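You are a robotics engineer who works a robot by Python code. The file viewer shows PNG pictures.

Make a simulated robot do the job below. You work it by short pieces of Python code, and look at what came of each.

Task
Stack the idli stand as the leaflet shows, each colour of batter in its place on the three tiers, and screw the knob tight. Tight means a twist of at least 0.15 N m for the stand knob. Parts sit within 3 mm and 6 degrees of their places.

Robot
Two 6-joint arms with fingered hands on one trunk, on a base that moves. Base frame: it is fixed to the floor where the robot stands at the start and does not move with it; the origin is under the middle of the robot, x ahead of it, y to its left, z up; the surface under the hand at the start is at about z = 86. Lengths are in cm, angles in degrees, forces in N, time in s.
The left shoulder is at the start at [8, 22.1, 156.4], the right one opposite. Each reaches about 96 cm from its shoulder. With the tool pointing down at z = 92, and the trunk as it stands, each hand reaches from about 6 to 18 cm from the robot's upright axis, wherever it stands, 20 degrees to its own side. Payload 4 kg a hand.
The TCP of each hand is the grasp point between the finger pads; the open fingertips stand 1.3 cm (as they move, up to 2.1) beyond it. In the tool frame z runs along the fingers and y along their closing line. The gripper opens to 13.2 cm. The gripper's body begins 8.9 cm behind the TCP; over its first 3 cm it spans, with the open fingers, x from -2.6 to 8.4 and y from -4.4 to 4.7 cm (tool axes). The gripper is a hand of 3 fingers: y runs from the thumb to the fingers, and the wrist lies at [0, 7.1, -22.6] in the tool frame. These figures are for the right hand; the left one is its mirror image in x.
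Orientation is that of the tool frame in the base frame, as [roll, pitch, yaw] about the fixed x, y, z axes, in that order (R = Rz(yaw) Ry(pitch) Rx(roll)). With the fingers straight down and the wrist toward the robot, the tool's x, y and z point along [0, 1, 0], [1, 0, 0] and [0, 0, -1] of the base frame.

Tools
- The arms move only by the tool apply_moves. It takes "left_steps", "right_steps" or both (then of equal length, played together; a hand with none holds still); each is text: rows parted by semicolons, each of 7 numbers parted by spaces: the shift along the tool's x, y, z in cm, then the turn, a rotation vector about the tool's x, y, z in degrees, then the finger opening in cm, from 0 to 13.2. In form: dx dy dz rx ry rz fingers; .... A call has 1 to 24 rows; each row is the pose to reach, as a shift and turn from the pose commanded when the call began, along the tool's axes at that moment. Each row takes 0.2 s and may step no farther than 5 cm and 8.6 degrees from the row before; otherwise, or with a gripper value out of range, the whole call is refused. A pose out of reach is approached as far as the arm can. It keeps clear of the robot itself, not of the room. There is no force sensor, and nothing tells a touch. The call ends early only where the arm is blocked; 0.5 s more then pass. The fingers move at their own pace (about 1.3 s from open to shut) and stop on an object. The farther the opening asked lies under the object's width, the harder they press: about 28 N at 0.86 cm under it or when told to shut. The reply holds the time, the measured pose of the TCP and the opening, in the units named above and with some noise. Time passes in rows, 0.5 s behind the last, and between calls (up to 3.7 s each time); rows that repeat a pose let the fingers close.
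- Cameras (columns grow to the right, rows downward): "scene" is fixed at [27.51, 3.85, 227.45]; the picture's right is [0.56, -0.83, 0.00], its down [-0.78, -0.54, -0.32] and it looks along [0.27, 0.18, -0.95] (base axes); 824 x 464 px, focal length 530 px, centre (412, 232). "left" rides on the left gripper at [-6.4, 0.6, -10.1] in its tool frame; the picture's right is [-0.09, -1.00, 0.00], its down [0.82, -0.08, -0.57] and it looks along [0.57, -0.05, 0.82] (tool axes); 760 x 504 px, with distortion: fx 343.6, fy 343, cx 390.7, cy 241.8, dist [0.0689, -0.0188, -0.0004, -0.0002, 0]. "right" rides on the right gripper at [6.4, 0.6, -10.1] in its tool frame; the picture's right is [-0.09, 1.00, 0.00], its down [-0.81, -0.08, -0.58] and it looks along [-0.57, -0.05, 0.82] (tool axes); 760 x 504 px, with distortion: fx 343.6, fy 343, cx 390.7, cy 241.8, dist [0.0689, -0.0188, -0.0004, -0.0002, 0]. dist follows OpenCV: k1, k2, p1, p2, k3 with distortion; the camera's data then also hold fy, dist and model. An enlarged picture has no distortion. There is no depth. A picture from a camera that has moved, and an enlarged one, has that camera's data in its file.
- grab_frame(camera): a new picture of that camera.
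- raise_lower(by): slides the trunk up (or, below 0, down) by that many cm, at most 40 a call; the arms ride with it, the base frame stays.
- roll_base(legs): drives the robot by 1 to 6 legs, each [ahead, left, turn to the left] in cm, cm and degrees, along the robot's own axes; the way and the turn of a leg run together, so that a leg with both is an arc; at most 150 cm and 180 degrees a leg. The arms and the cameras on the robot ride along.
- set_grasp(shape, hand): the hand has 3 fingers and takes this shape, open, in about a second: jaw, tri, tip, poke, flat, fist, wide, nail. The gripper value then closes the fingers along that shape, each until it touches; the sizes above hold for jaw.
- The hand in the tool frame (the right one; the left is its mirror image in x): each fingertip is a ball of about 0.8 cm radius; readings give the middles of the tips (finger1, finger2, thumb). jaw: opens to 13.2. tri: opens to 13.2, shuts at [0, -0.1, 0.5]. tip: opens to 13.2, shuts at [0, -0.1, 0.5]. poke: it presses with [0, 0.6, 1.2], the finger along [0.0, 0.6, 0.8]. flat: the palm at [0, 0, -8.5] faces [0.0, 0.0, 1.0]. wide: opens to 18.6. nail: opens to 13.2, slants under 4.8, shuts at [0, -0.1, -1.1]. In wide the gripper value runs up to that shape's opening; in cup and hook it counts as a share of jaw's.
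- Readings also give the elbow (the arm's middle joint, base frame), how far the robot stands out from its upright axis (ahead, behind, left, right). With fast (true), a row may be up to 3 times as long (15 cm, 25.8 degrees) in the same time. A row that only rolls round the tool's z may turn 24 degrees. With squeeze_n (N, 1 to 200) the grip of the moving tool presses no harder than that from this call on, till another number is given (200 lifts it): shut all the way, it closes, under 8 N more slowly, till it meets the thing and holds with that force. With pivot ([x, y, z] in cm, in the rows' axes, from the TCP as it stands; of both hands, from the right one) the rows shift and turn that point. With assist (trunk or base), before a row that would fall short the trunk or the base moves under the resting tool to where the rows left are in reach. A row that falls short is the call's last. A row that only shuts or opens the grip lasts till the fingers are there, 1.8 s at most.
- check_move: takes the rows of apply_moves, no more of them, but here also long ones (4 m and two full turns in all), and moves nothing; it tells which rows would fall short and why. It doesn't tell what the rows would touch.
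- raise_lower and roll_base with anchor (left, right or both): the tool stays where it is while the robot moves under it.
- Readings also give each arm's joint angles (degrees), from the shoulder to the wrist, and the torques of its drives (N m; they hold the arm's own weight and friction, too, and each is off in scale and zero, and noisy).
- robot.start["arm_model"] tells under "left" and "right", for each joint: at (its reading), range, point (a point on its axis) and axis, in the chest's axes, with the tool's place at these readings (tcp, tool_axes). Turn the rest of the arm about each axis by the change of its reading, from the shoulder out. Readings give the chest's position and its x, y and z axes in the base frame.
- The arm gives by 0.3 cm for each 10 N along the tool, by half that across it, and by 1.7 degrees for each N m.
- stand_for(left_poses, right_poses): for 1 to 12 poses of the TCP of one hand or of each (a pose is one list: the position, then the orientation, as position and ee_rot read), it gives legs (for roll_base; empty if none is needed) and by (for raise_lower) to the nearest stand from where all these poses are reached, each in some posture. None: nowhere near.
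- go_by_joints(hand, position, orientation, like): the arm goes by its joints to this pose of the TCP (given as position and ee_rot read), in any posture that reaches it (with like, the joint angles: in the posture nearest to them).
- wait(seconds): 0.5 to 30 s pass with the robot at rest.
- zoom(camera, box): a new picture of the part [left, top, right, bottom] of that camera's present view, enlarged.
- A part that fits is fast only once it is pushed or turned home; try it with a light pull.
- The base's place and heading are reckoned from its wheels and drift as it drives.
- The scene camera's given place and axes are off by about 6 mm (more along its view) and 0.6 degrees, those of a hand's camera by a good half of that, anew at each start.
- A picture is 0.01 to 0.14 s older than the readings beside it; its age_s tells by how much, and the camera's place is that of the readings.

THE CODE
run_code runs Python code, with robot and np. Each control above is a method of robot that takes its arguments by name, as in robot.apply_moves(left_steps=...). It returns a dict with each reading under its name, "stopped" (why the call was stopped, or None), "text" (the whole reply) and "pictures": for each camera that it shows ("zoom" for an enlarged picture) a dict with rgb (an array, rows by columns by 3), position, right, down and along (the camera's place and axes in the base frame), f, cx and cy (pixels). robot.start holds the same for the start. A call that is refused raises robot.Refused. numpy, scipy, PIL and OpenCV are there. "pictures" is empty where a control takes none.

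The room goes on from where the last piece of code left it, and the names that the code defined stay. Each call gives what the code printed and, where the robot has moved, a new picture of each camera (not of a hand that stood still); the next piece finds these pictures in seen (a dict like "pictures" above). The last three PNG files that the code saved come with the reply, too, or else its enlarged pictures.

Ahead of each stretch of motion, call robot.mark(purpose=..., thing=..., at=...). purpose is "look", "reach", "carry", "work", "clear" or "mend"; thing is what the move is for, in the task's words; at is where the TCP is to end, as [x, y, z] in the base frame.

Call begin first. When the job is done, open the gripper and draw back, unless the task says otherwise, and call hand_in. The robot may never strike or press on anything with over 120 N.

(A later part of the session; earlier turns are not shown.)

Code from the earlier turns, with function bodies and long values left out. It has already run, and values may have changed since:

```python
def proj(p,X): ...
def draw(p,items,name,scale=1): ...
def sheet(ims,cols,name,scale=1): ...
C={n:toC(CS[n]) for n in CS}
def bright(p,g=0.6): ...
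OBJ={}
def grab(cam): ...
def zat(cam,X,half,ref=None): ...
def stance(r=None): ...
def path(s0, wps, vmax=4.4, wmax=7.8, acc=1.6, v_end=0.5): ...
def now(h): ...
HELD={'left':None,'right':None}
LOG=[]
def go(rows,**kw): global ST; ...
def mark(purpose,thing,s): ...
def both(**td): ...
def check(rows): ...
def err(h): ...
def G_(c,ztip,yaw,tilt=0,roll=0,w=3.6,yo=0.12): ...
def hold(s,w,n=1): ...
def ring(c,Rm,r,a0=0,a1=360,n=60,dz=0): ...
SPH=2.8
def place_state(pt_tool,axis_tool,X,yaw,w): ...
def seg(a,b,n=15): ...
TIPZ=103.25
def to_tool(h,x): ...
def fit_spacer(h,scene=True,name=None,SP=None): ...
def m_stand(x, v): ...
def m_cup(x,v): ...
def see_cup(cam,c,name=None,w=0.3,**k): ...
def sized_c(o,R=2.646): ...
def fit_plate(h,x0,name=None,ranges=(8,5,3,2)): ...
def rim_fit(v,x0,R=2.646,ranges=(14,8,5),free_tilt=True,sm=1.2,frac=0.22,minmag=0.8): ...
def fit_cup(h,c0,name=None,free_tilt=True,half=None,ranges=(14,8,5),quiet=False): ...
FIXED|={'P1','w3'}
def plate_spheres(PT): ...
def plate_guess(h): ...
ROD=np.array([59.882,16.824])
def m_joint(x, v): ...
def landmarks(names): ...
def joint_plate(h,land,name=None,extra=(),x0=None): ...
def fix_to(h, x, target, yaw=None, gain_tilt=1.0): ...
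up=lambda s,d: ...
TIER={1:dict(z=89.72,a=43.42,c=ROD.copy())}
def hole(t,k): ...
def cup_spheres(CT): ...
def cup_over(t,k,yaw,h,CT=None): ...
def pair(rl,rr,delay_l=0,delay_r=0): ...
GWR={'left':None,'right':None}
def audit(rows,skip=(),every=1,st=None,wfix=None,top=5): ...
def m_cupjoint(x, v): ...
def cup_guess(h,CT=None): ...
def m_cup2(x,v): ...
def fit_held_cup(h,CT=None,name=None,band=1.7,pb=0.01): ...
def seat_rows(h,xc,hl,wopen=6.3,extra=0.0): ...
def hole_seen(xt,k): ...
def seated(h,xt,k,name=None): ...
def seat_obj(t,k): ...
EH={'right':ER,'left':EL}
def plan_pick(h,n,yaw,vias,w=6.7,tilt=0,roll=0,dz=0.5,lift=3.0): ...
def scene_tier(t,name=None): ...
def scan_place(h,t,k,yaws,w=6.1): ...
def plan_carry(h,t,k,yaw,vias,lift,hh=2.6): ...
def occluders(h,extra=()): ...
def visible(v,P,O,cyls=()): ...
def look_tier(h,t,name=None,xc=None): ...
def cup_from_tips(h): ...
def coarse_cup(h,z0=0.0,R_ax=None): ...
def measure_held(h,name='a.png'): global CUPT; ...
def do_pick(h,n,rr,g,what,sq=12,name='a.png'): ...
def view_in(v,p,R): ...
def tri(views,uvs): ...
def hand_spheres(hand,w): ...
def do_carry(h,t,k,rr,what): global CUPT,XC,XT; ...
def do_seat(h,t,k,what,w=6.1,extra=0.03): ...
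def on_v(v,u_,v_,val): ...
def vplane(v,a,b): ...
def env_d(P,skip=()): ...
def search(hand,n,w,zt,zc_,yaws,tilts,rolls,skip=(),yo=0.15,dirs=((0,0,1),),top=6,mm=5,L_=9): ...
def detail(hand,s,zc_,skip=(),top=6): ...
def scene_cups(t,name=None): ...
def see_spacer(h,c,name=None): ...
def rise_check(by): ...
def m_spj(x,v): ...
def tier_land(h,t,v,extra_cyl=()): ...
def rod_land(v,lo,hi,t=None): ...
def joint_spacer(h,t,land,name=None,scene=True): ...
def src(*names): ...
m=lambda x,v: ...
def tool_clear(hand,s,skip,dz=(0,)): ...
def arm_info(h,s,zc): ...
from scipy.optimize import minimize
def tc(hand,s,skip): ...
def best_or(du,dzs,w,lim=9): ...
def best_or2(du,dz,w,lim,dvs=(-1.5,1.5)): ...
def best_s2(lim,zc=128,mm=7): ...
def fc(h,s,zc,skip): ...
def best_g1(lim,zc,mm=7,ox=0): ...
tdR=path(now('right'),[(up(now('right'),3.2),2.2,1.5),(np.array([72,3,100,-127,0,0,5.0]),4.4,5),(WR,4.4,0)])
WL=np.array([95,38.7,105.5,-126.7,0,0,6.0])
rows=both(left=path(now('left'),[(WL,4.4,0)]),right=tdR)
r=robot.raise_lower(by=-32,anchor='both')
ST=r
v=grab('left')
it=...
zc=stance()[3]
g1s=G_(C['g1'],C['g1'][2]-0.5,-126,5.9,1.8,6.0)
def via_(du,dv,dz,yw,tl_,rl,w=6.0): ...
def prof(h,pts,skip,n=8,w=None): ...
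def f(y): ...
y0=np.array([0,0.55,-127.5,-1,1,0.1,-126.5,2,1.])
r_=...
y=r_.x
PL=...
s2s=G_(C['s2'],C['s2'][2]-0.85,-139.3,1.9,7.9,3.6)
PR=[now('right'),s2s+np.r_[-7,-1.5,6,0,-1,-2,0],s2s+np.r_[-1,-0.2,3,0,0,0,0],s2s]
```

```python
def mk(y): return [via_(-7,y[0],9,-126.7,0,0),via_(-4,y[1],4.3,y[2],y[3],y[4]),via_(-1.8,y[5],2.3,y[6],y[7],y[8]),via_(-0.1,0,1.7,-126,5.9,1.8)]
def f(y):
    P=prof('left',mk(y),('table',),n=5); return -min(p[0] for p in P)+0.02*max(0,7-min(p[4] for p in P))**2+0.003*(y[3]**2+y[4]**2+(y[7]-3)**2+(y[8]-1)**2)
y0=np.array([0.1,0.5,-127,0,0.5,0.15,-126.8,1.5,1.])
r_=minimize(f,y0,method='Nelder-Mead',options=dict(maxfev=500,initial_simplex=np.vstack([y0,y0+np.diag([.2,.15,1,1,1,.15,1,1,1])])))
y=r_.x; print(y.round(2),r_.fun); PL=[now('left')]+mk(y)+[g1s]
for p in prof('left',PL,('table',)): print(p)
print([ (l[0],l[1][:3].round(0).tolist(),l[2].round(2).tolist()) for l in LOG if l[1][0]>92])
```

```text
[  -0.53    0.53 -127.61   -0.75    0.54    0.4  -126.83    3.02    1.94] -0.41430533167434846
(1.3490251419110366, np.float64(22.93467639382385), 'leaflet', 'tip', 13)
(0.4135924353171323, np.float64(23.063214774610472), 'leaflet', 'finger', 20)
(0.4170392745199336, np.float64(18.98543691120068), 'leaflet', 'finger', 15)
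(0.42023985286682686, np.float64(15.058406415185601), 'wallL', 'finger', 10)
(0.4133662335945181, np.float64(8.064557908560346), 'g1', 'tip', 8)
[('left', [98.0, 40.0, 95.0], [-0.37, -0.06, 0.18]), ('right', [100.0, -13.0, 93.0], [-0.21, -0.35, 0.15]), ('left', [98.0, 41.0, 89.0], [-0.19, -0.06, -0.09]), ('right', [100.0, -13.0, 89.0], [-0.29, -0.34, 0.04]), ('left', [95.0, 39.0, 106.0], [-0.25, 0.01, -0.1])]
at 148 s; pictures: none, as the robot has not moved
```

```python
eL=np.r_[-0.25,-0.08,0.03,0.2,0,0,0]; eR=np.r_[-0.33,-0.34,0,0.1,0,0,0]
m1=via_(-5.6,0.0,6.7,-127.1,-0.3,0.2); print(fc('left',m1,zc,('table',))[:4])
hs=s2s+np.r_[-1,-0.3,3,0,0,0,0]
rows=both(left=path(now('left'),[(m1-eL,2.5,0)]),right=path(now('right'),[(PR[1]-eR,3.5,4),(hs-eR,2.0,0)]))
audit(rows,skip=('table',)); check(rows)
mark('reach','spacer',s2s); r=go(rows); assert r['stopped'] is None
xs=see_spacer('right',C['s2'],'b.png')
v=grab('left'); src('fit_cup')
it=[(proj(v,seg(np.array([91.9,34.52,86.25]),np.array([91.9+15.15,34.52,86.25+26.24]),60)),(255,0,0)),(proj(v,seg(np.array([85,46.4,86.25]),np.array([112.3,46.4,86.25]),60)),(255,0,0)),(proj(v,seg(np.array([112.3,25,86.25]),np.array([112.3,46.4,86.25]),60)),(255,0,0)),(proj(v,ring(C['g1'],np.eye(3),2.65,n=40)),(255,0,0))]
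draw(bright(v,0.6),it,'a.png',2)
```

```text
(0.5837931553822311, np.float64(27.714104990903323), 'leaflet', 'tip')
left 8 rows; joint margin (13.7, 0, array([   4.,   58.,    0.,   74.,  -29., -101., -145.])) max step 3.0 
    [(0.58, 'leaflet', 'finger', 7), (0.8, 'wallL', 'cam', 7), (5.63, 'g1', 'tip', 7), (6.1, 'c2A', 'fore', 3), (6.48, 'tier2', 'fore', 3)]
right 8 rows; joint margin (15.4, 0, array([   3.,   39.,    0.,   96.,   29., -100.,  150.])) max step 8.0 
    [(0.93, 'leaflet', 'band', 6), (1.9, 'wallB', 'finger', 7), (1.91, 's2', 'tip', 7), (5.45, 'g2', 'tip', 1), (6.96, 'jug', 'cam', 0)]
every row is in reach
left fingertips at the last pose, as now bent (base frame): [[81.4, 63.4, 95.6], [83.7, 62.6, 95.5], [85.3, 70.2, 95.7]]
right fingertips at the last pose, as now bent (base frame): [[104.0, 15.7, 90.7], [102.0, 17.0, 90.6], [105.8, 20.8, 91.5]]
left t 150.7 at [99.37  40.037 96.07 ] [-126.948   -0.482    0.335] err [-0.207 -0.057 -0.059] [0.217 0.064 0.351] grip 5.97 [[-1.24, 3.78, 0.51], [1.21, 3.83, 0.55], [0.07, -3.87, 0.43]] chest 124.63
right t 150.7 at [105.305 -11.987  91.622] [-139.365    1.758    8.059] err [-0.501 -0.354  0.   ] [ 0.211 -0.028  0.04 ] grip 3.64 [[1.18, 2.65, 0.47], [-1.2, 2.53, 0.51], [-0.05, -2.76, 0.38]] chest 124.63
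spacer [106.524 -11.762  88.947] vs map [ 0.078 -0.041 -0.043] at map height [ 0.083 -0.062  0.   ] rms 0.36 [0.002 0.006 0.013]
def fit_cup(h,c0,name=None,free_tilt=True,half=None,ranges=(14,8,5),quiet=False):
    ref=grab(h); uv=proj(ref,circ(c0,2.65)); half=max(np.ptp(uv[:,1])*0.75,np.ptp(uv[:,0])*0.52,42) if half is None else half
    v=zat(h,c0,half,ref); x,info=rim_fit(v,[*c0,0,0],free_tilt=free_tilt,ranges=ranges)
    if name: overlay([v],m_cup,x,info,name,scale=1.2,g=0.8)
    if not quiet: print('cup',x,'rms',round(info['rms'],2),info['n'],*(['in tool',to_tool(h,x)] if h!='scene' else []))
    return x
at 151 s; pictures: scene, right, left, b.png, a.png
```

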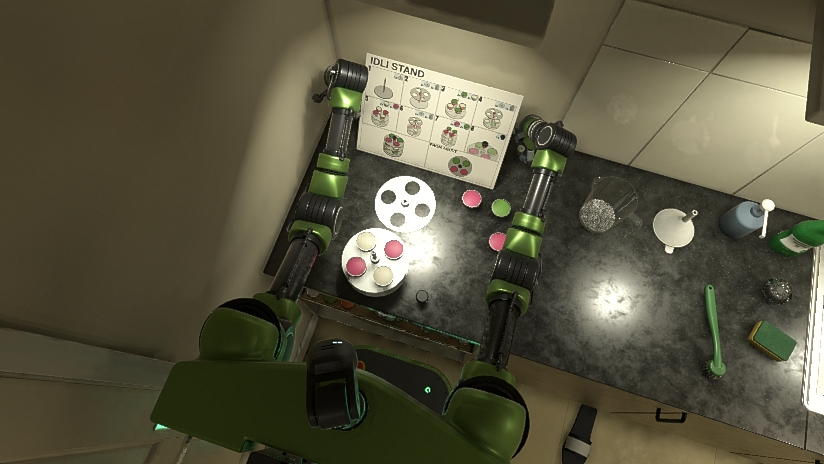

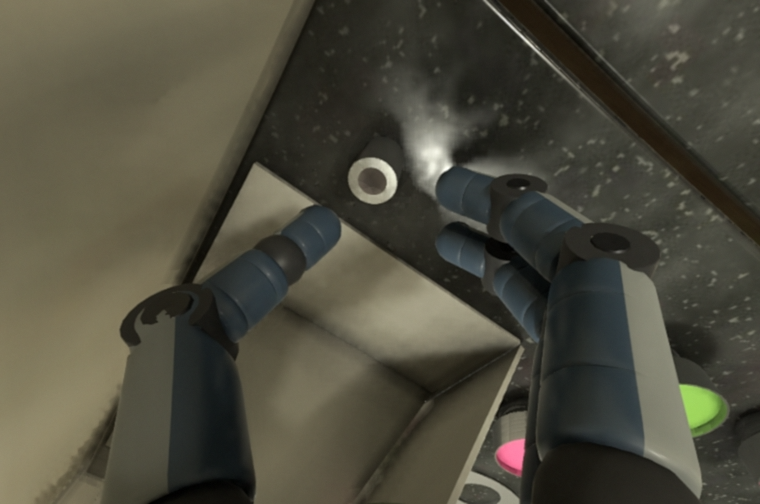

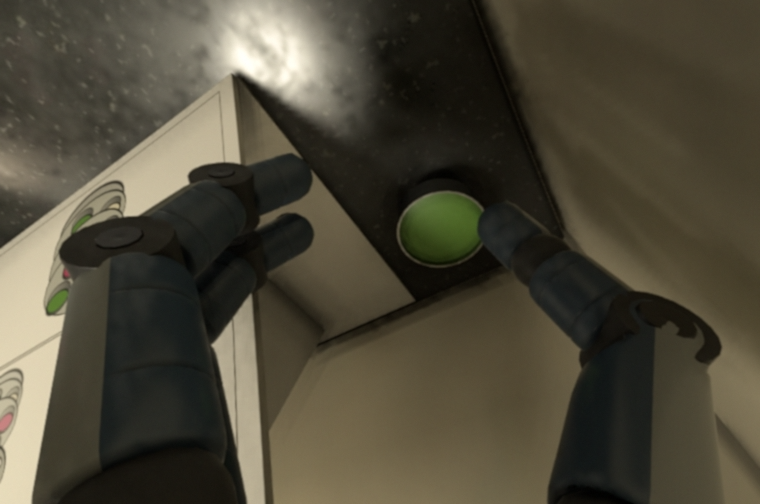

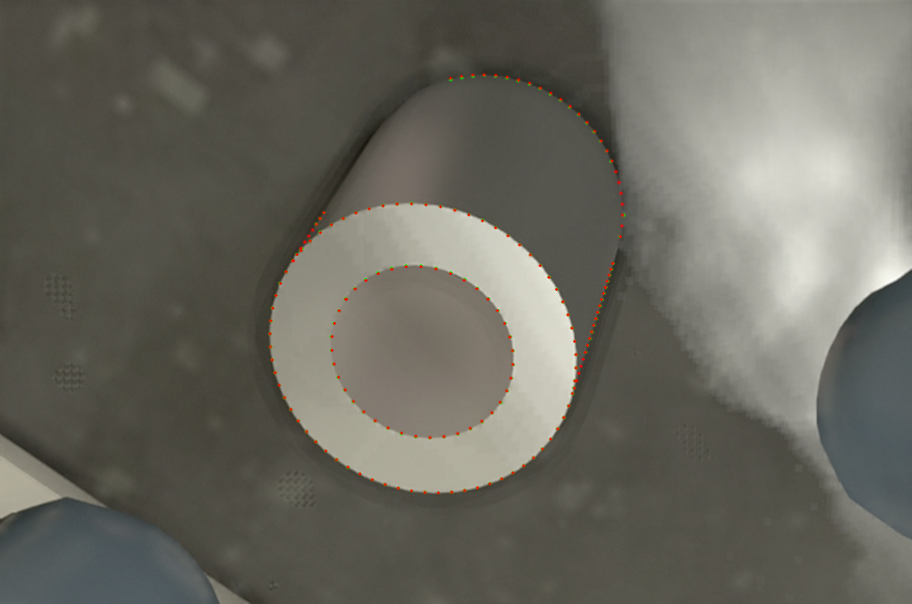

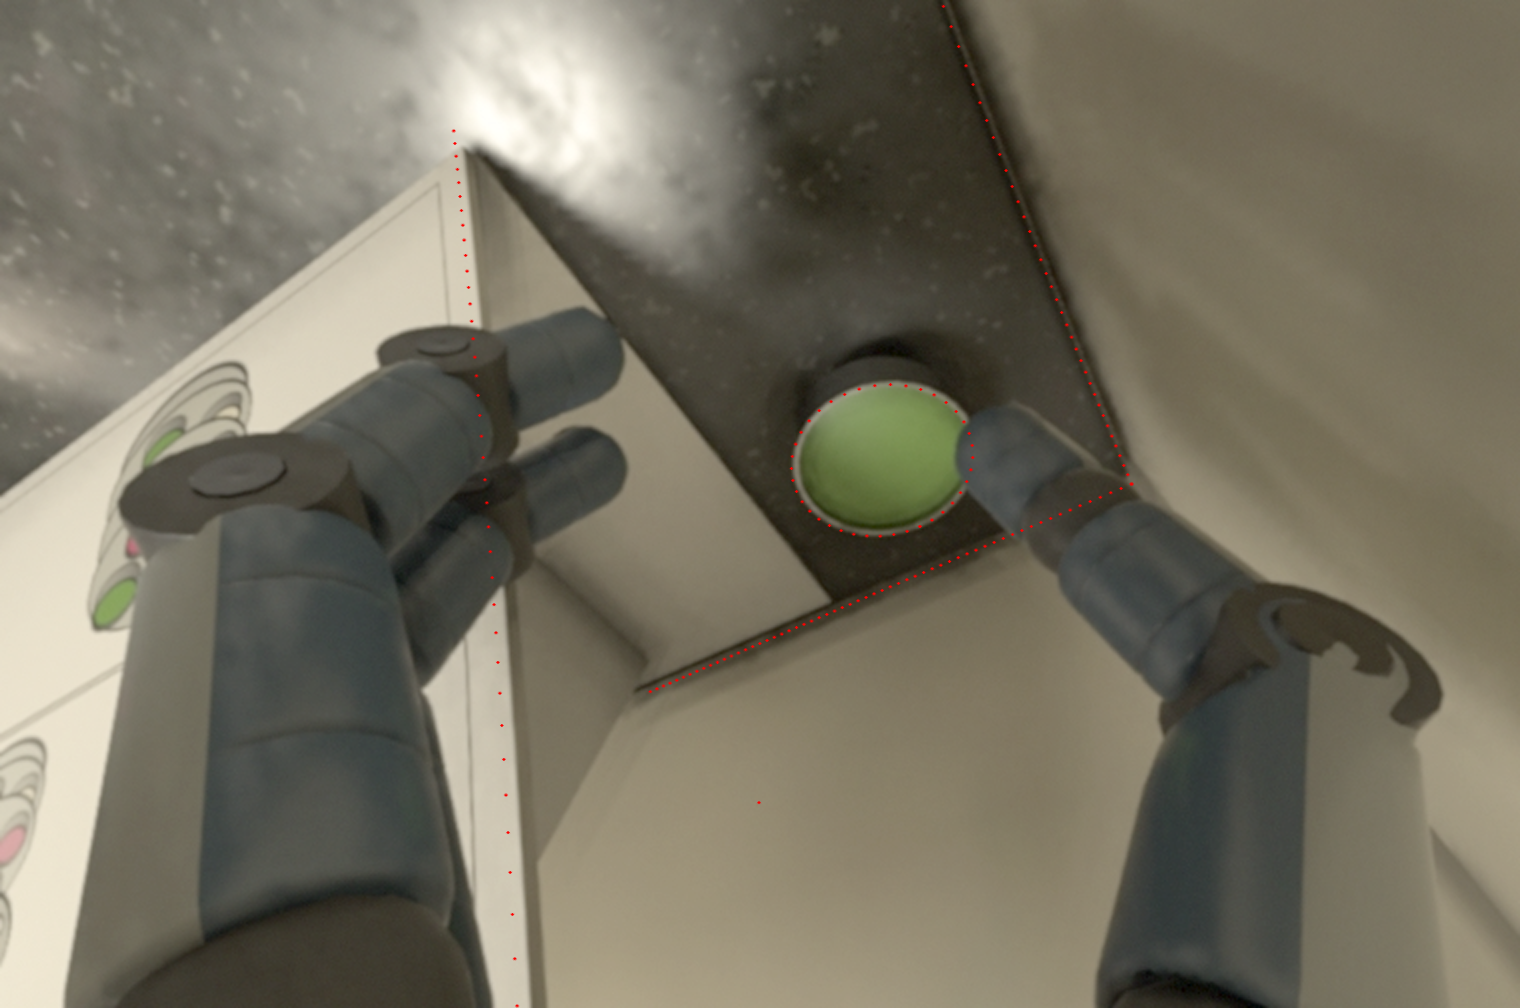

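```python
xg=fit_cup('left',C['g1'],'b.png',free_tilt=False); print(xg[:3]-C['g1'])
z1=zat('left',[100,46.4,86.25],50); z2=zat('left',[100.5,34.52,101],90)
def lines(z):
    it=[]
    for dv,col in ((0,(255,0,0)),(0.3,(0,255,0)),(0.6,(0,128,255))):
        it+=[(proj(z,seg(np.array([91.9,34.52+dv,86.25]),np.array([91.9+15.15,34.52+dv,86.25+26.24]),120)),col),(proj(z,seg(np.array([85,46.4+dv,86.25]),np.array([112.3,46.4+dv,86.25]),60)),col)]
    return draw(bright(z,0.55),it,None,1)
sheet([lines(z1),lines(z2)],2,'a.png')
```

```text
cup [104.883  40.026  89.554   0.     -0.   ] rms 0.23 103 in tool (array([ 4.467, -3.267,  6.498]), array([-0.008, -0.006, -1.   ]))
[-0.022  0.126  0.066]
at 151 s; pictures: b.png, a.png
```

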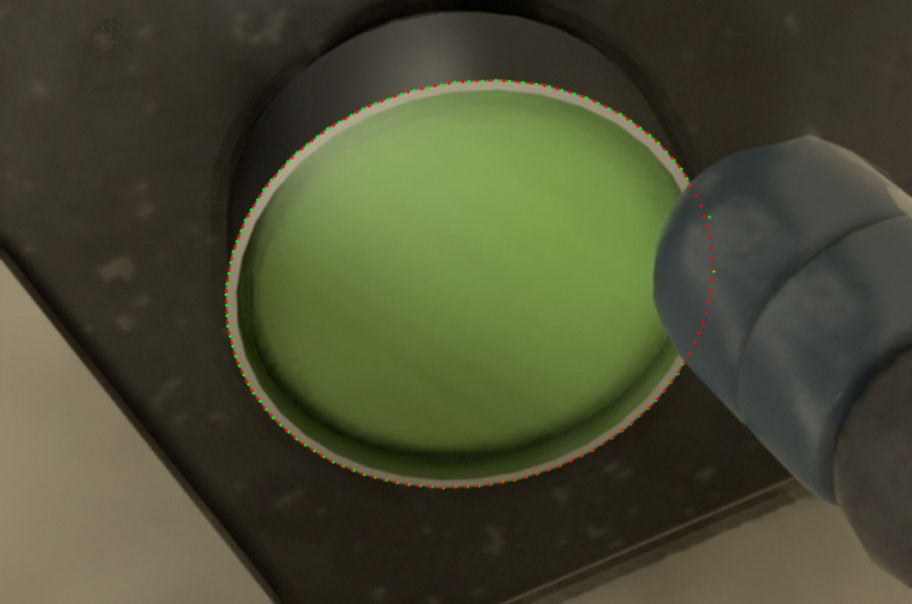

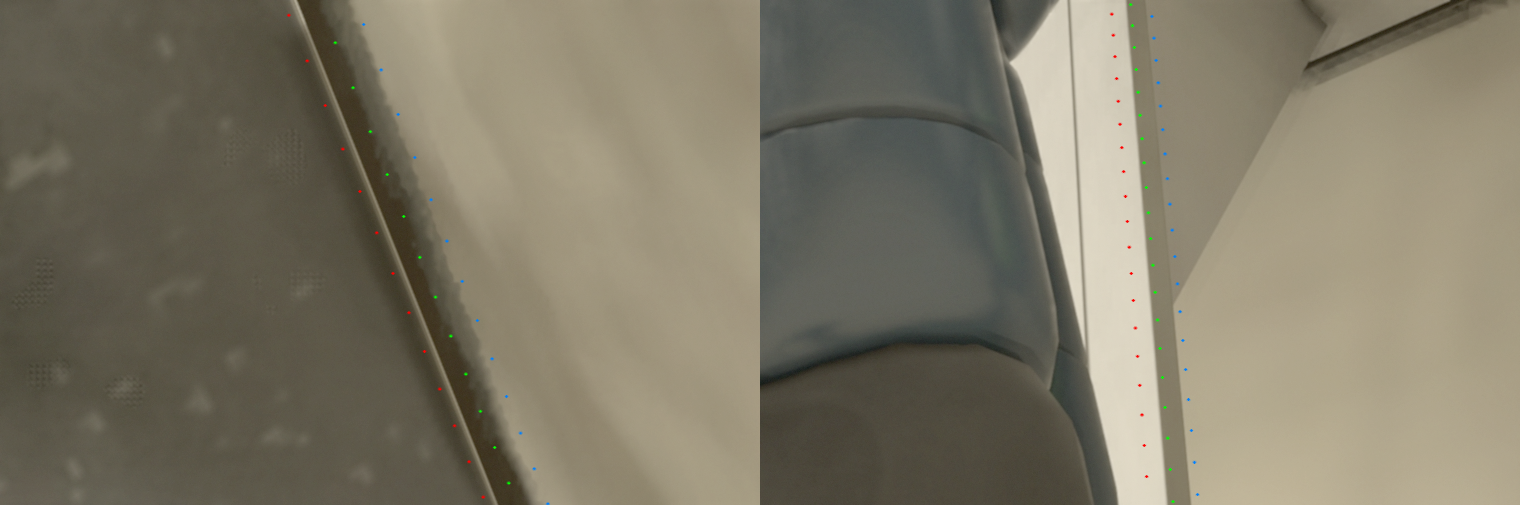

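```python
eL=err('left'); eR=err('right'); print(eL,eR)
sh=np.r_[0,0.25,0,0,0,0,0]; dg=np.r_[xg[:2]-C['g1'][:2],0.03,0,0,0,0]
V=mk(y)
wl=[(V[1]+sh-eL,1.5,1.0),(V[2]+sh*0.7-eL,1.3,0.8),(V[3]+dg-eL,1.2,0.8),(g1s+dg-eL,1.0,0)]
gR=G_(xs,xs[2]-0.85,-139.3,1.9,7.9,3.6)-eR
wr=[(up(gR,1.6)+[-0.15,0,0,0,0,0,0],1.0,1.0),(gR,0.9,0)]
rows=both(left=path(now('left'),wl,wmax=5),right=path(now('right'),wr)); print(rows['left']); check(rows)
mark('reach','green batter cup',g1s); r=go(rows); assert r['stopped'] is None
xg2=fit_cup('left',xg[:3],'a.png',free_tilt=False); xs2=see_spacer('right',xs,'b.png'); print(to_tool('right',np.r_[xs2,0,0]))
```

```text
[-0.207 -0.057 -0.059  0.352 -0.182  0.135  0.   ] [-0.501 -0.354  0.     0.035 -0.142  0.159  0.   ]
[[ 100.222   40.409   95.171 -127.573   -0.41     0.285    6.   ]
 [ 100.991   40.739   94.075 -127.837   -0.394    0.426    6.   ]
 [ 101.821   40.788   93.193 -127.716    0.608    0.842    6.   ]
 [ 102.561   40.717   92.521 -127.455    1.874    1.313    6.   ]
 [ 103.302   40.627   91.909 -127.178    3.143    1.707    6.   ]
 [ 104.025   40.459   91.583 -126.84     4.385    1.748    6.   ]
 [ 104.732   40.272   91.292 -126.492    5.596    1.689    6.   ]
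 [ 105.062   40.197   90.399 -126.352    6.082    1.665    6.   ]
 [ 105.112   40.197   89.548 -126.352    6.082    1.665    6.   ]]
every row is in reach
left fingertips at the last pose, as now bent (base frame): [[86.8, 65.0, 88.8], [89.1, 64.2, 89.0], [90.5, 71.9, 89.2]]
right fingertips at the last pose, as now bent (base frame): [[105.1, 16.3, 87.7], [103.1, 17.6, 87.6], [106.9, 21.4, 88.4]]
left t 153.8 at [104.849  40.095  89.595] [-126.126    5.781    1.49 ] err [-0.263 -0.102  0.047] [0.037 0.346 0.208] grip 5.97 [[-1.24, 3.78, 0.51], [1.21, 3.83, 0.55], [0.07, -3.87, 0.43]] chest 124.63
right t 153.8 at [106.675 -11.799  88.524] [-139.471    1.835    8.053] err [-0.381 -0.439 -0.055] [ 0.36  -0.102 -0.126] grip 3.64 [[1.18, 2.65, 0.47], [-1.2, 2.53, 0.51], [-0.05, -2.76, 0.38]] chest 124.63
cup [104.94   40.001  89.516   0.     -0.   ] rms 0.22 120 in tool (array([0.121, 0.025, 0.091]), array([ 0.101, -0.026, -0.995]))
spacer [106.563 -11.804  88.859] vs map [ 0.04  -0.042 -0.089] at map height [ 0.062 -0.096  0.   ] rms 0.34 [0.002 0.005 0.008]
(array([-0.059,  0.039, -0.346]), array([ 0.032, -0.14 , -0.99 ]))
at 154 s; pictures: scene, right, left, a.png, b.png
```

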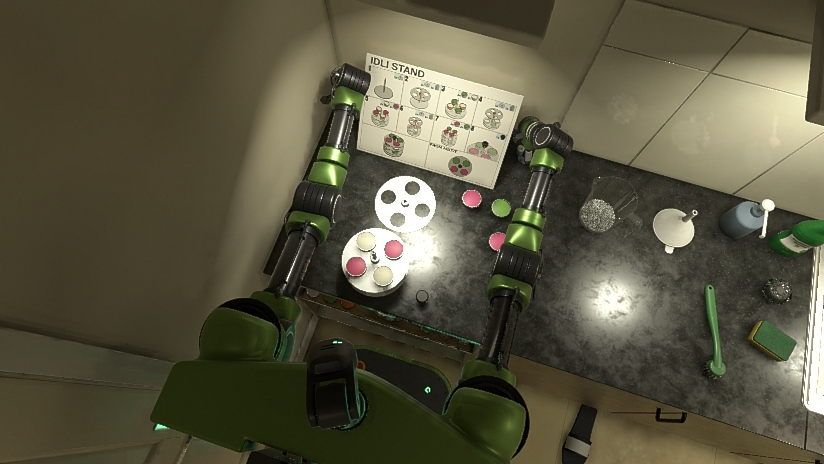

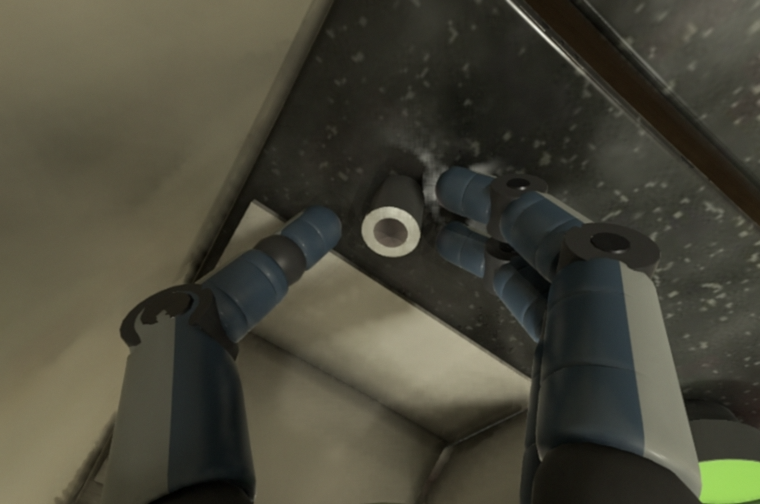

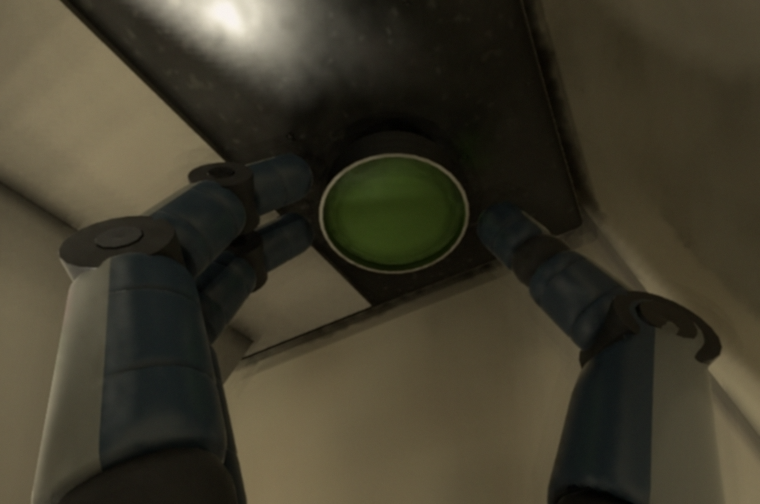

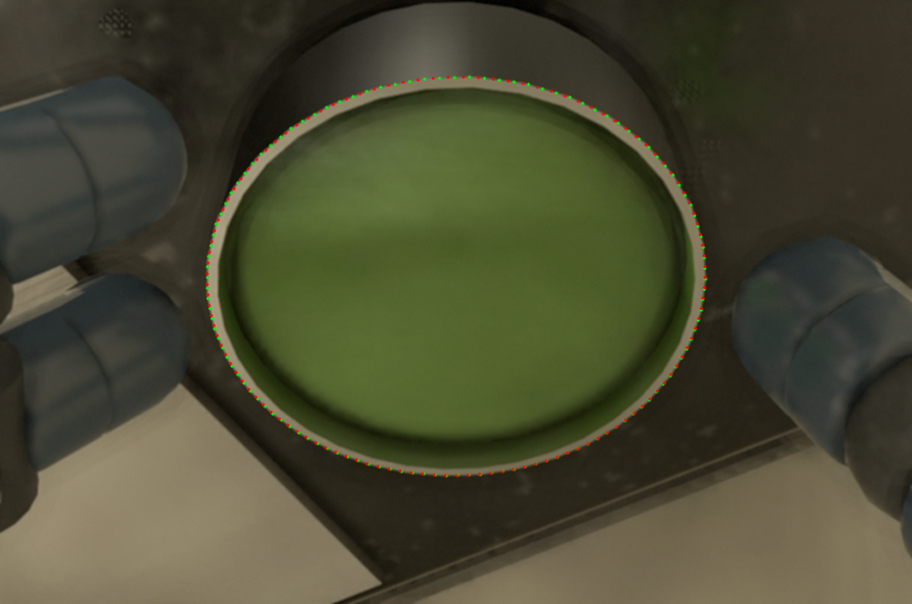

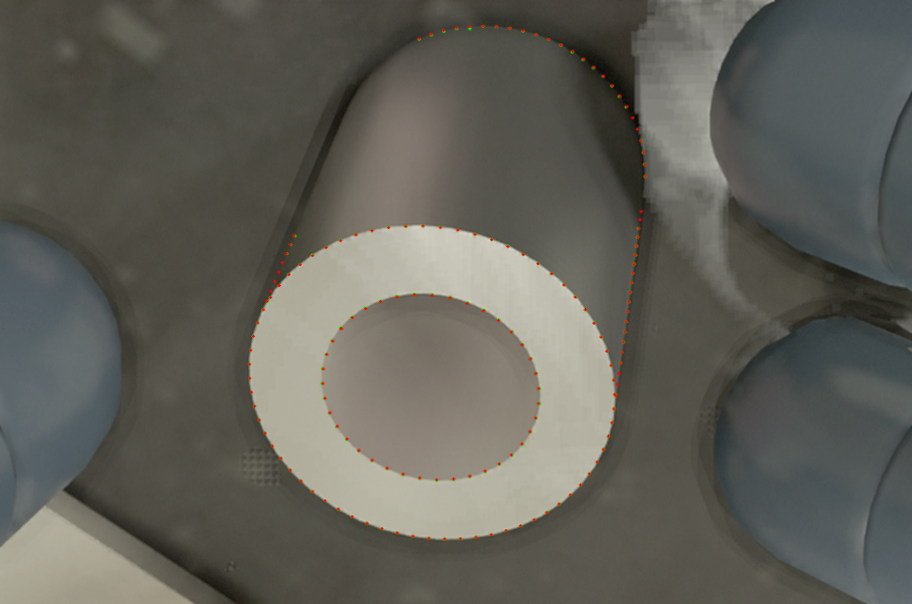

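```python
entL=rows['left'].copy()
r=go({'left':hold(now('left'),0),'right':hold(now('right'),0)},squeeze_n=11)
OBJ.pop('g1'); OBJ.pop('s2'); FIXED.add('g1'); FIXED.add('s2')
xc=fit_held_cup('left',CT=to_tool('left',xg2),name='a.png'); CUP_L=to_tool('left',xc); HELD['left']=cup_spheres(CUP_L); GWR['left']=ST['left_grip_width']
xs3=fit_spacer('right',scene=False,name='b.png',SP=to_tool('right',np.r_[xs2,0,0])); SPT=to_tool('right',xs3); GWR['right']=ST['right_grip_width']
HELD['right']=np.array([[*(SPT[0]-SPT[1]*d),1.1] for d in (0.9,1.9)])
z0=np.r_[1,1,1,1,1,1,0]
wl=[((V[3]+dg-eL)*z0,1.2,0.8),((V[2]+sh*0.7-eL)*z0,1.3,0.8),((V[1]+sh-eL)*z0,1.5,1.0),((m1+sh*0.7-eL)*z0,2.0,1.5),(WL*z0,3.0,0)]
WR2=np.array([89,-13.5,98,-130,0,0,0])
wr=[(up(now('right'),2.6)+[-0.7,-0.3,0,0,0,0,0],1.5,1.5),((s2s+np.r_[-7,-2.2,6,0,-1,-2,0]-eR)*z0,3.2,4),(WR2,3.5,0)]
rows=both(left=path(now('left'),wl,wmax=5,acc=1.2),right=path(now('right'),wr,acc=1.2))
audit({'left':rows['left']+np.r_[eL[:6],0]-sh*0.8,'right':rows['right']+np.r_[eR[:6],0]},skip=('table',)); check(rows)
```

```text
left t 155.4 at [104.847  40.094  89.564] [-126.128    5.776    1.479] err [-0.265 -0.103  0.017] [0.032 0.357 0.204] grip 4.72 [[-1.2, 3.04, 0.48], [1.22, 3.13, 0.52], [-0.03, -3.12, 0.31]] chest 124.63
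right t 155.4 at [106.668 -11.778  88.544] [-139.47     1.824    8.038] err [-0.388 -0.417 -0.034] [ 0.358 -0.084 -0.125] grip 1.41 [[1.26, 1.51, 0.51], [-1.17, 1.24, 0.52], [-0.04, -1.5, 0.26]] chest 124.63
held cup [104.914  39.955  89.509   0.443  -0.595   1.696] rms 0.3 150 in tool (array([0.13 , 0.074, 0.066]), array([ 0.097, -0.013, -0.995]))
spacer top [106.579 -11.848  88.946] tilt [ 2.256 -2.389] bottom [106.695 -11.738  86.15 ] off rod [ 46.813 -28.562] rms 0.18 in tool (array([ 0.008,  0.056, -0.413]), array([ 0.035, -0.083, -0.996]))
left 12 rows; joint margin (9.4, 0, array([   5.,   62.,    0.,   38.,  -28.,  -69., -127.])) max step 5.0 
    [(0.4, 'wallL', 'cam', 4), (0.46, 'leaflet', 'finger', 5), (3.53, 'wallB', 'finger', 0), (5.87, 'c2A', 'fore', 8), (6.23, 'tier2', 'fore', 8)]
right 12 rows; joint margin (8.5, 11, array([   4.,   41.,    0.,   94.,   33., -106.,  144.])) max step 8.0 
    [(1.25, 'leaflet', 'bar', 0), (1.37, 'wallB', 'cam', 0), (5.72, 'g2', 'held', 9), (6.48, 'jug', 'fore', 0), (10.2, 'p2', 'tip', 11)]
every row is in reach
left fingertips at the last pose, as now bent (base frame): [[77.7, 61.4, 104.9], [80.0, 60.6, 104.9], [81.0, 66.8, 105.1]]
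right fingertips at the last pose, as now bent (base frame): [[89.2, 10.0, 97.3], [87.1, 11.2, 97.3], [89.3, 13.3, 97.5]]
at 155 s; pictures: scene, right, left, a.png, b.png
```

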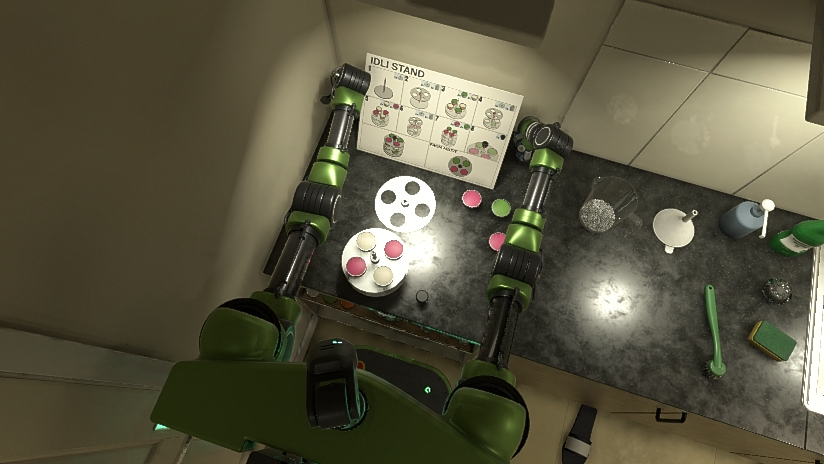

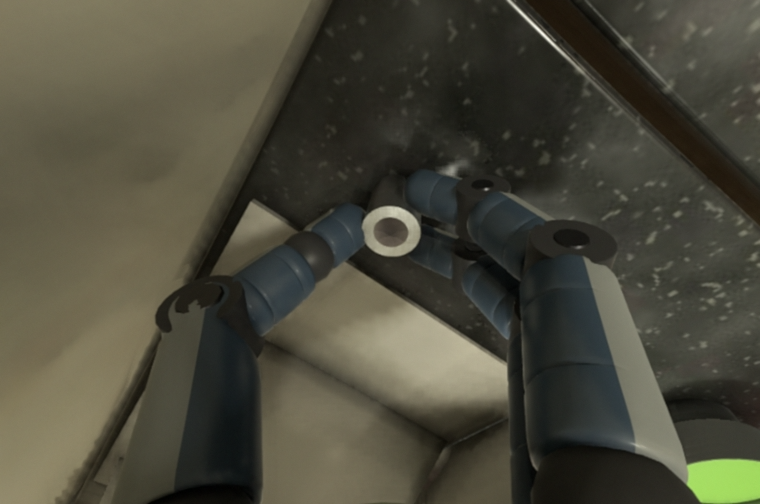

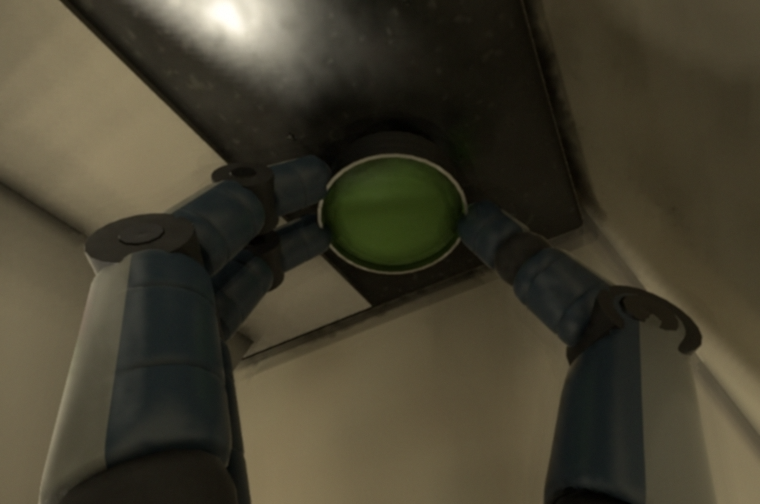

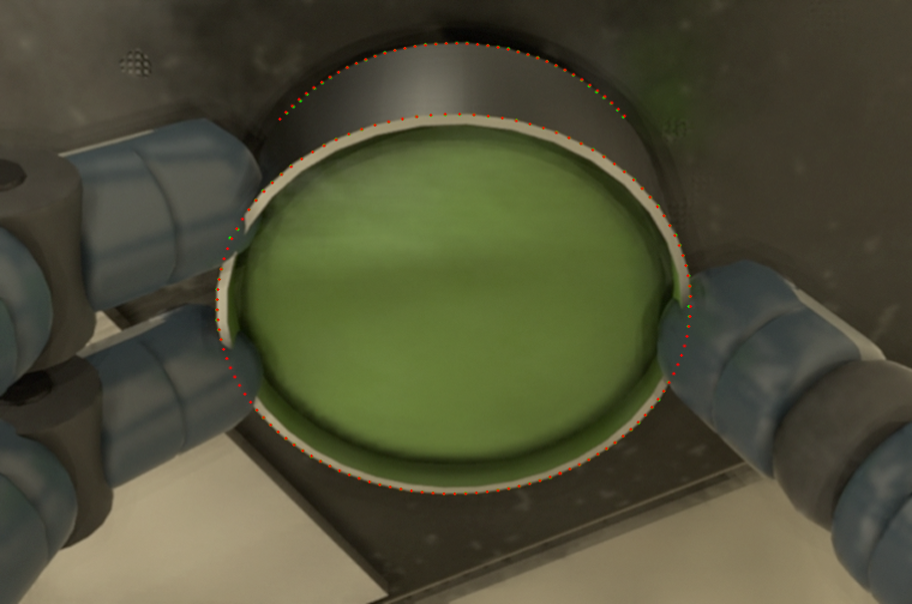

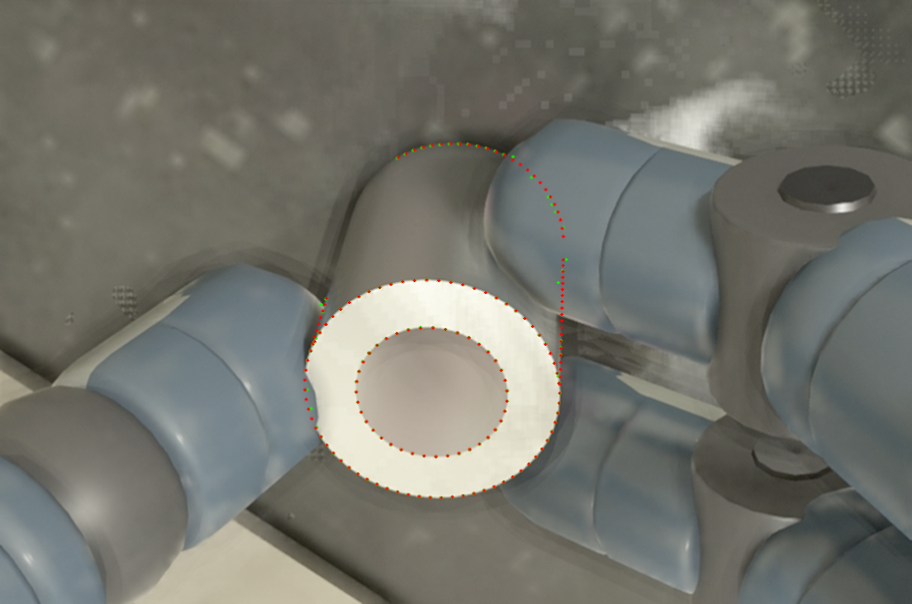

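```python
WL=np.array([95,38.7,105,-126.7,3,0.5,0]); WR2=np.array([89,-13.5,98,-132,0.5,3,0])
wl[-1]=(WL,3.0,0); wr[-1]=(WR2,3.5,0)
rows=both(left=path(now('left'),wl,wmax=5,acc=1.2),right=path(now('right'),wr,acc=1.2))
audit({'left':rows['left']+np.r_[eL[:6],0]-sh*0.8,'right':rows['right']+np.r_[eR[:6],0]},skip=('table',),top=3)
mark('carry','spacer',np.r_[ROD,105.5]); r=go(rows); assert r['stopped'] is None
r=robot.raise_lower(by=31.6,anchor='both'); ST=r; print(r['stopped'],r['t'],r['chest position']); print(err('left'),err('right'))
xc=fit_held_cup('left',CT=CUP_L,name='a.png'); CUP_L=to_tool('left',xc); HELD['left']=cup_spheres(CUP_L)
xs3=fit_spacer('right',scene=False,name='b.png'); SPT=to_tool('right',xs3)
```

```text
left 12 rows; joint margin (9.4, 0, array([   5.,   62.,    0.,   38.,  -28.,  -69., -127.])) max step 6.0 
    [(0.4, 'wallL', 'cam', 4), (0.47, 'leaflet', 'finger', 5), (3.53, 'wallB', 'finger', 0)]
right 12 rows; joint margin (11.0, 11, array([   5.,   40.,    0.,   97.,   33., -104.,  145.])) max step 8.0 
    [(1.25, 'leaflet', 'bar', 0), (1.37, 'wallB', 'cam', 0), (5.72, 'g2', 'held', 9)]
left t 159.2 at [ 94.794  38.677 105.136] [-126.458    2.941    0.432] err [-0.206 -0.023  0.136] [-0.019  0.088  0.238] grip 4.7 [[-1.2, 3.04, 0.48], [1.22, 3.13, 0.52], [-0.03, -3.12, 0.31]] chest 124.56
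right t 159.2 at [ 88.469 -13.914  97.77 ] [-132.114    0.303    2.907] err [-0.531 -0.414 -0.23 ] [ 0.063  0.209 -0.115] grip 1.34 [[1.18, 1.42, 0.54], [-1.2, 1.25, 0.46], [0.04, -1.4, 0.3]] chest 124.56
None 164.4 [19.05, 11.86, 155.75]
[-0.276 -0.064 -0.137  0.196 -0.022  0.103  0.   ] [-0.653 -0.357 -0.101 -0.033 -0.018  0.355  0.   ]
held cup [ 94.801  38.496 104.784   1.552   1.997   1.699] rms 0.34 147 in tool (array([0.141, 0.068, 0.085]), array([ 0.096, -0.009, -0.995]))
spacer top [ 88.298 -13.969  98.334] tilt [ 0.389 -1.158] bottom [ 88.355 -13.95   95.535] off rod [ 28.473 -30.774] rms 0.12 in tool (array([ 0.043,  0.091, -0.441]), array([-0.002, -0.04 , -0.999]))
at 164 s; pictures: scene, right, left, a.png, b.png
```

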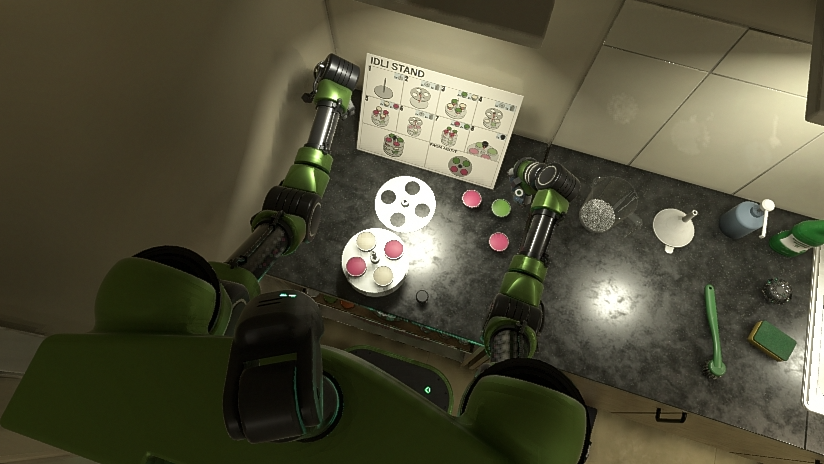

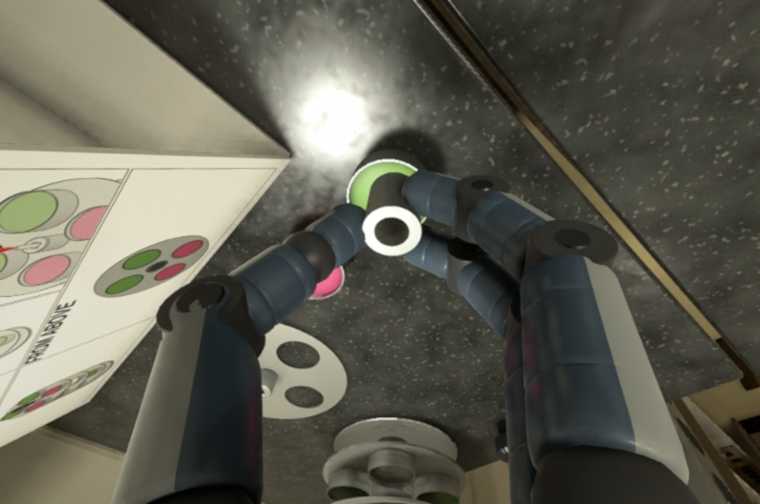

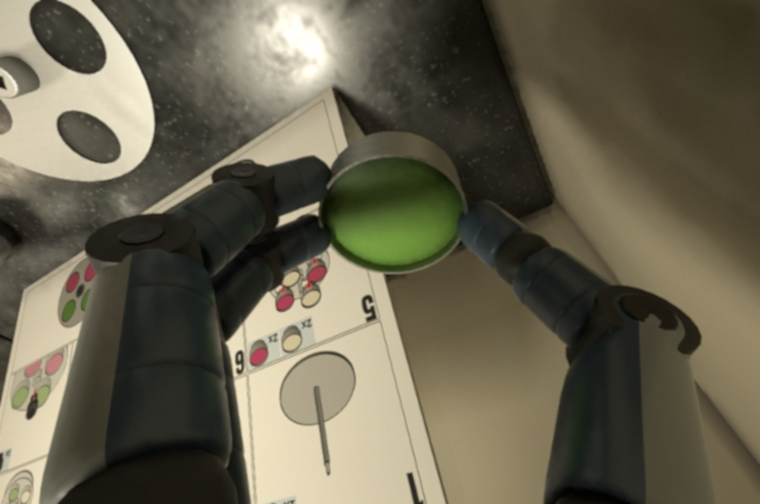

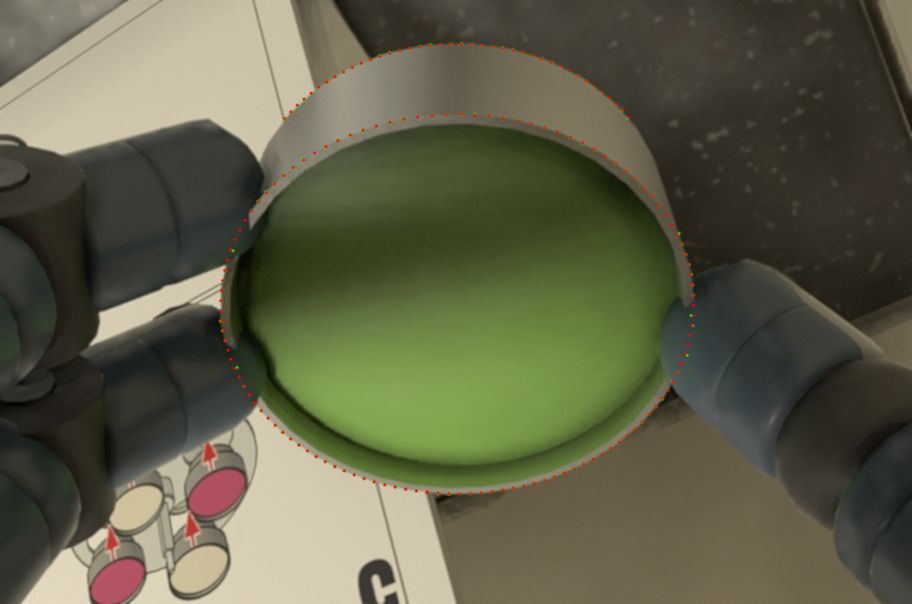

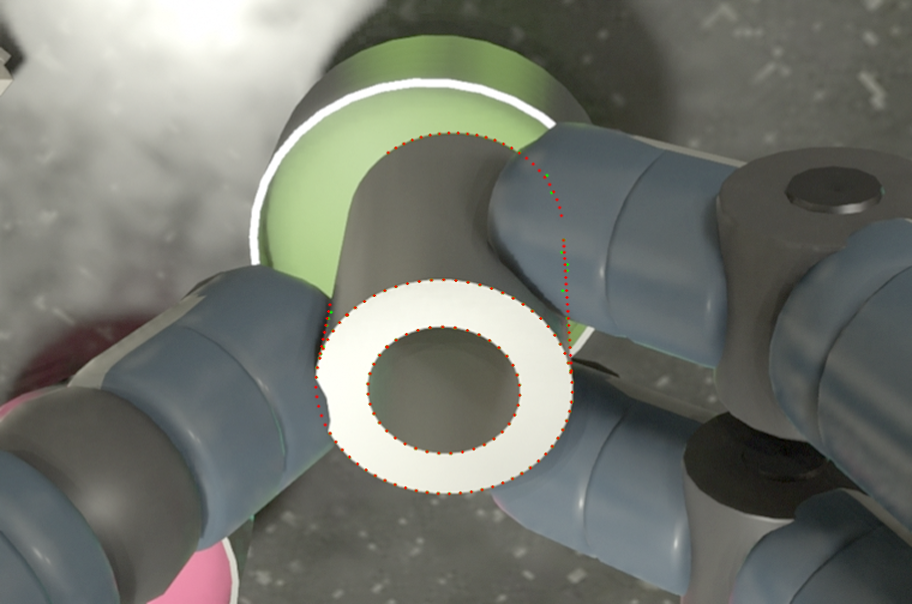

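```python
EH['right']=np.r_[-0.28,-0.24,0.03,0,0,0,0]
HELD['right']=np.array([[*(SPT[0]-SPT[1]*d),1.1] for d in (0.9,1.9)])
hovS=place_state(SPT[0],SPT[1],[*ROD,TIPZ+1.1+SPH],-92,0)-EH['right']; print(hovS)
WL1=place_state(CUP_L[0],CUP_L[1],[66,37,104.5],-133,0); print(WL1)
mid=hovS.copy(); mid[:4]=[70,6,107.5,-106]
rows=both(left=path(now('left'),[(WL1,3.4,0)],acc=1.2),right=path(now('right'),[(mid,4.2,6),(up(hovS,0.8),3.2,2),(hovS,1.2,0)]))
audit(rows,skip=('table',)); check(rows)
```

```text
[ 60.122  17.174 106.683 -92.     -0.118   2.291   0.   ]
[  65.937   37.15   104.572 -133.       5.506    0.543    0.   ]
left 14 rows; joint margin (25.2, 13, array([   9.,  -10.,    0.,  122.,  -20.,  -76., -142.])) max step 7.0 
    [(1.96, 'wallL', 'cam', 0), (5.26, 'leaflet', 'held', 0), (8.68, 'otherarm', 'fore', 13), (12.34, 'tier2', 'held', 13), (12.58, 'c2A', 'tip', 13)]
right 14 rows; joint margin (27.9, 8, array([-23.,   6.,   0., 109.,  32., -87., 134.])) max step 7.0 
    [(0.87, 'rod', 'held', 13), (6.4, 'g2', 'held', 0), (7.44, 'tier2', 'held', 13), (8.01, 'c2A', 'held', 13), (8.11, 'c2B', 'held', 13)]
every row is in reach
left fingertips at the last pose, as now bent (base frame): [[50.1, 51.9, 104.0], [52.2, 50.9, 104.2], [53.9, 57.0, 104.3]]
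right fingertips at the last pose, as now bent (base frame): [[53.7, 32.1, 106.0], [51.4, 31.7, 106.0], [51.8, 34.6, 106.3]]
at 164 s; pictures: scene
```

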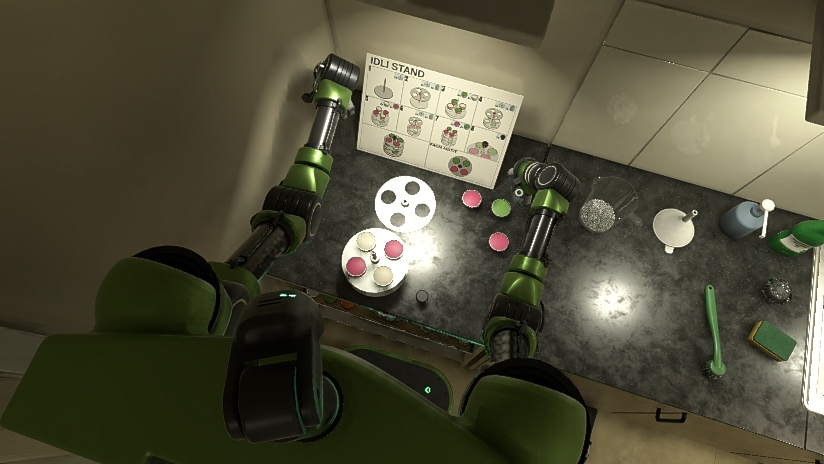

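```python
mark('carry','spacer',hovS); r=go(rows); assert r['stopped'] is None
xj=joint_spacer('right',2,[],'a.png')
```

```text
left t 167.9 at [ 65.682  36.999 104.778] [-132.954    5.208    0.445] err [-0.255 -0.152  0.205] [0.132 0.285 0.037] grip 4.67 [[-1.2, 3.04, 0.48], [1.22, 3.13, 0.52], [-0.03, -3.12, 0.31]] chest 155.79
right t 167.9 at [ 59.546  16.811 106.574] [-92.352   0.087   2.401] err [-0.577 -0.362 -0.109] [ 0.102 -0.209 -0.352] grip 1.31 [[1.18, 1.42, 0.54], [-1.15, 1.15, 0.6], [0.03, -1.44, 0.32]] chest 155.79
spacer top [ 59.575  16.712 106.995] tilt [ 0.257 -0.621] bottom [ 59.605  16.724 104.195] off rod [-0.277 -0.1  ] rms 0.43 in tool (array([ 0.033,  0.081, -0.424]), array([-0.009, -0.037, -0.999]))
joint [ 59.552  16.742 107.      0.398  -0.673   2.795  -0.032   0.03   -0.011] rms 0.3 bottom [ 59.585  16.761 104.201] off rod [-0.297 -0.063] sd [0.008 0.004 0.016]
at 168 s; pictures: scene, right, left
```

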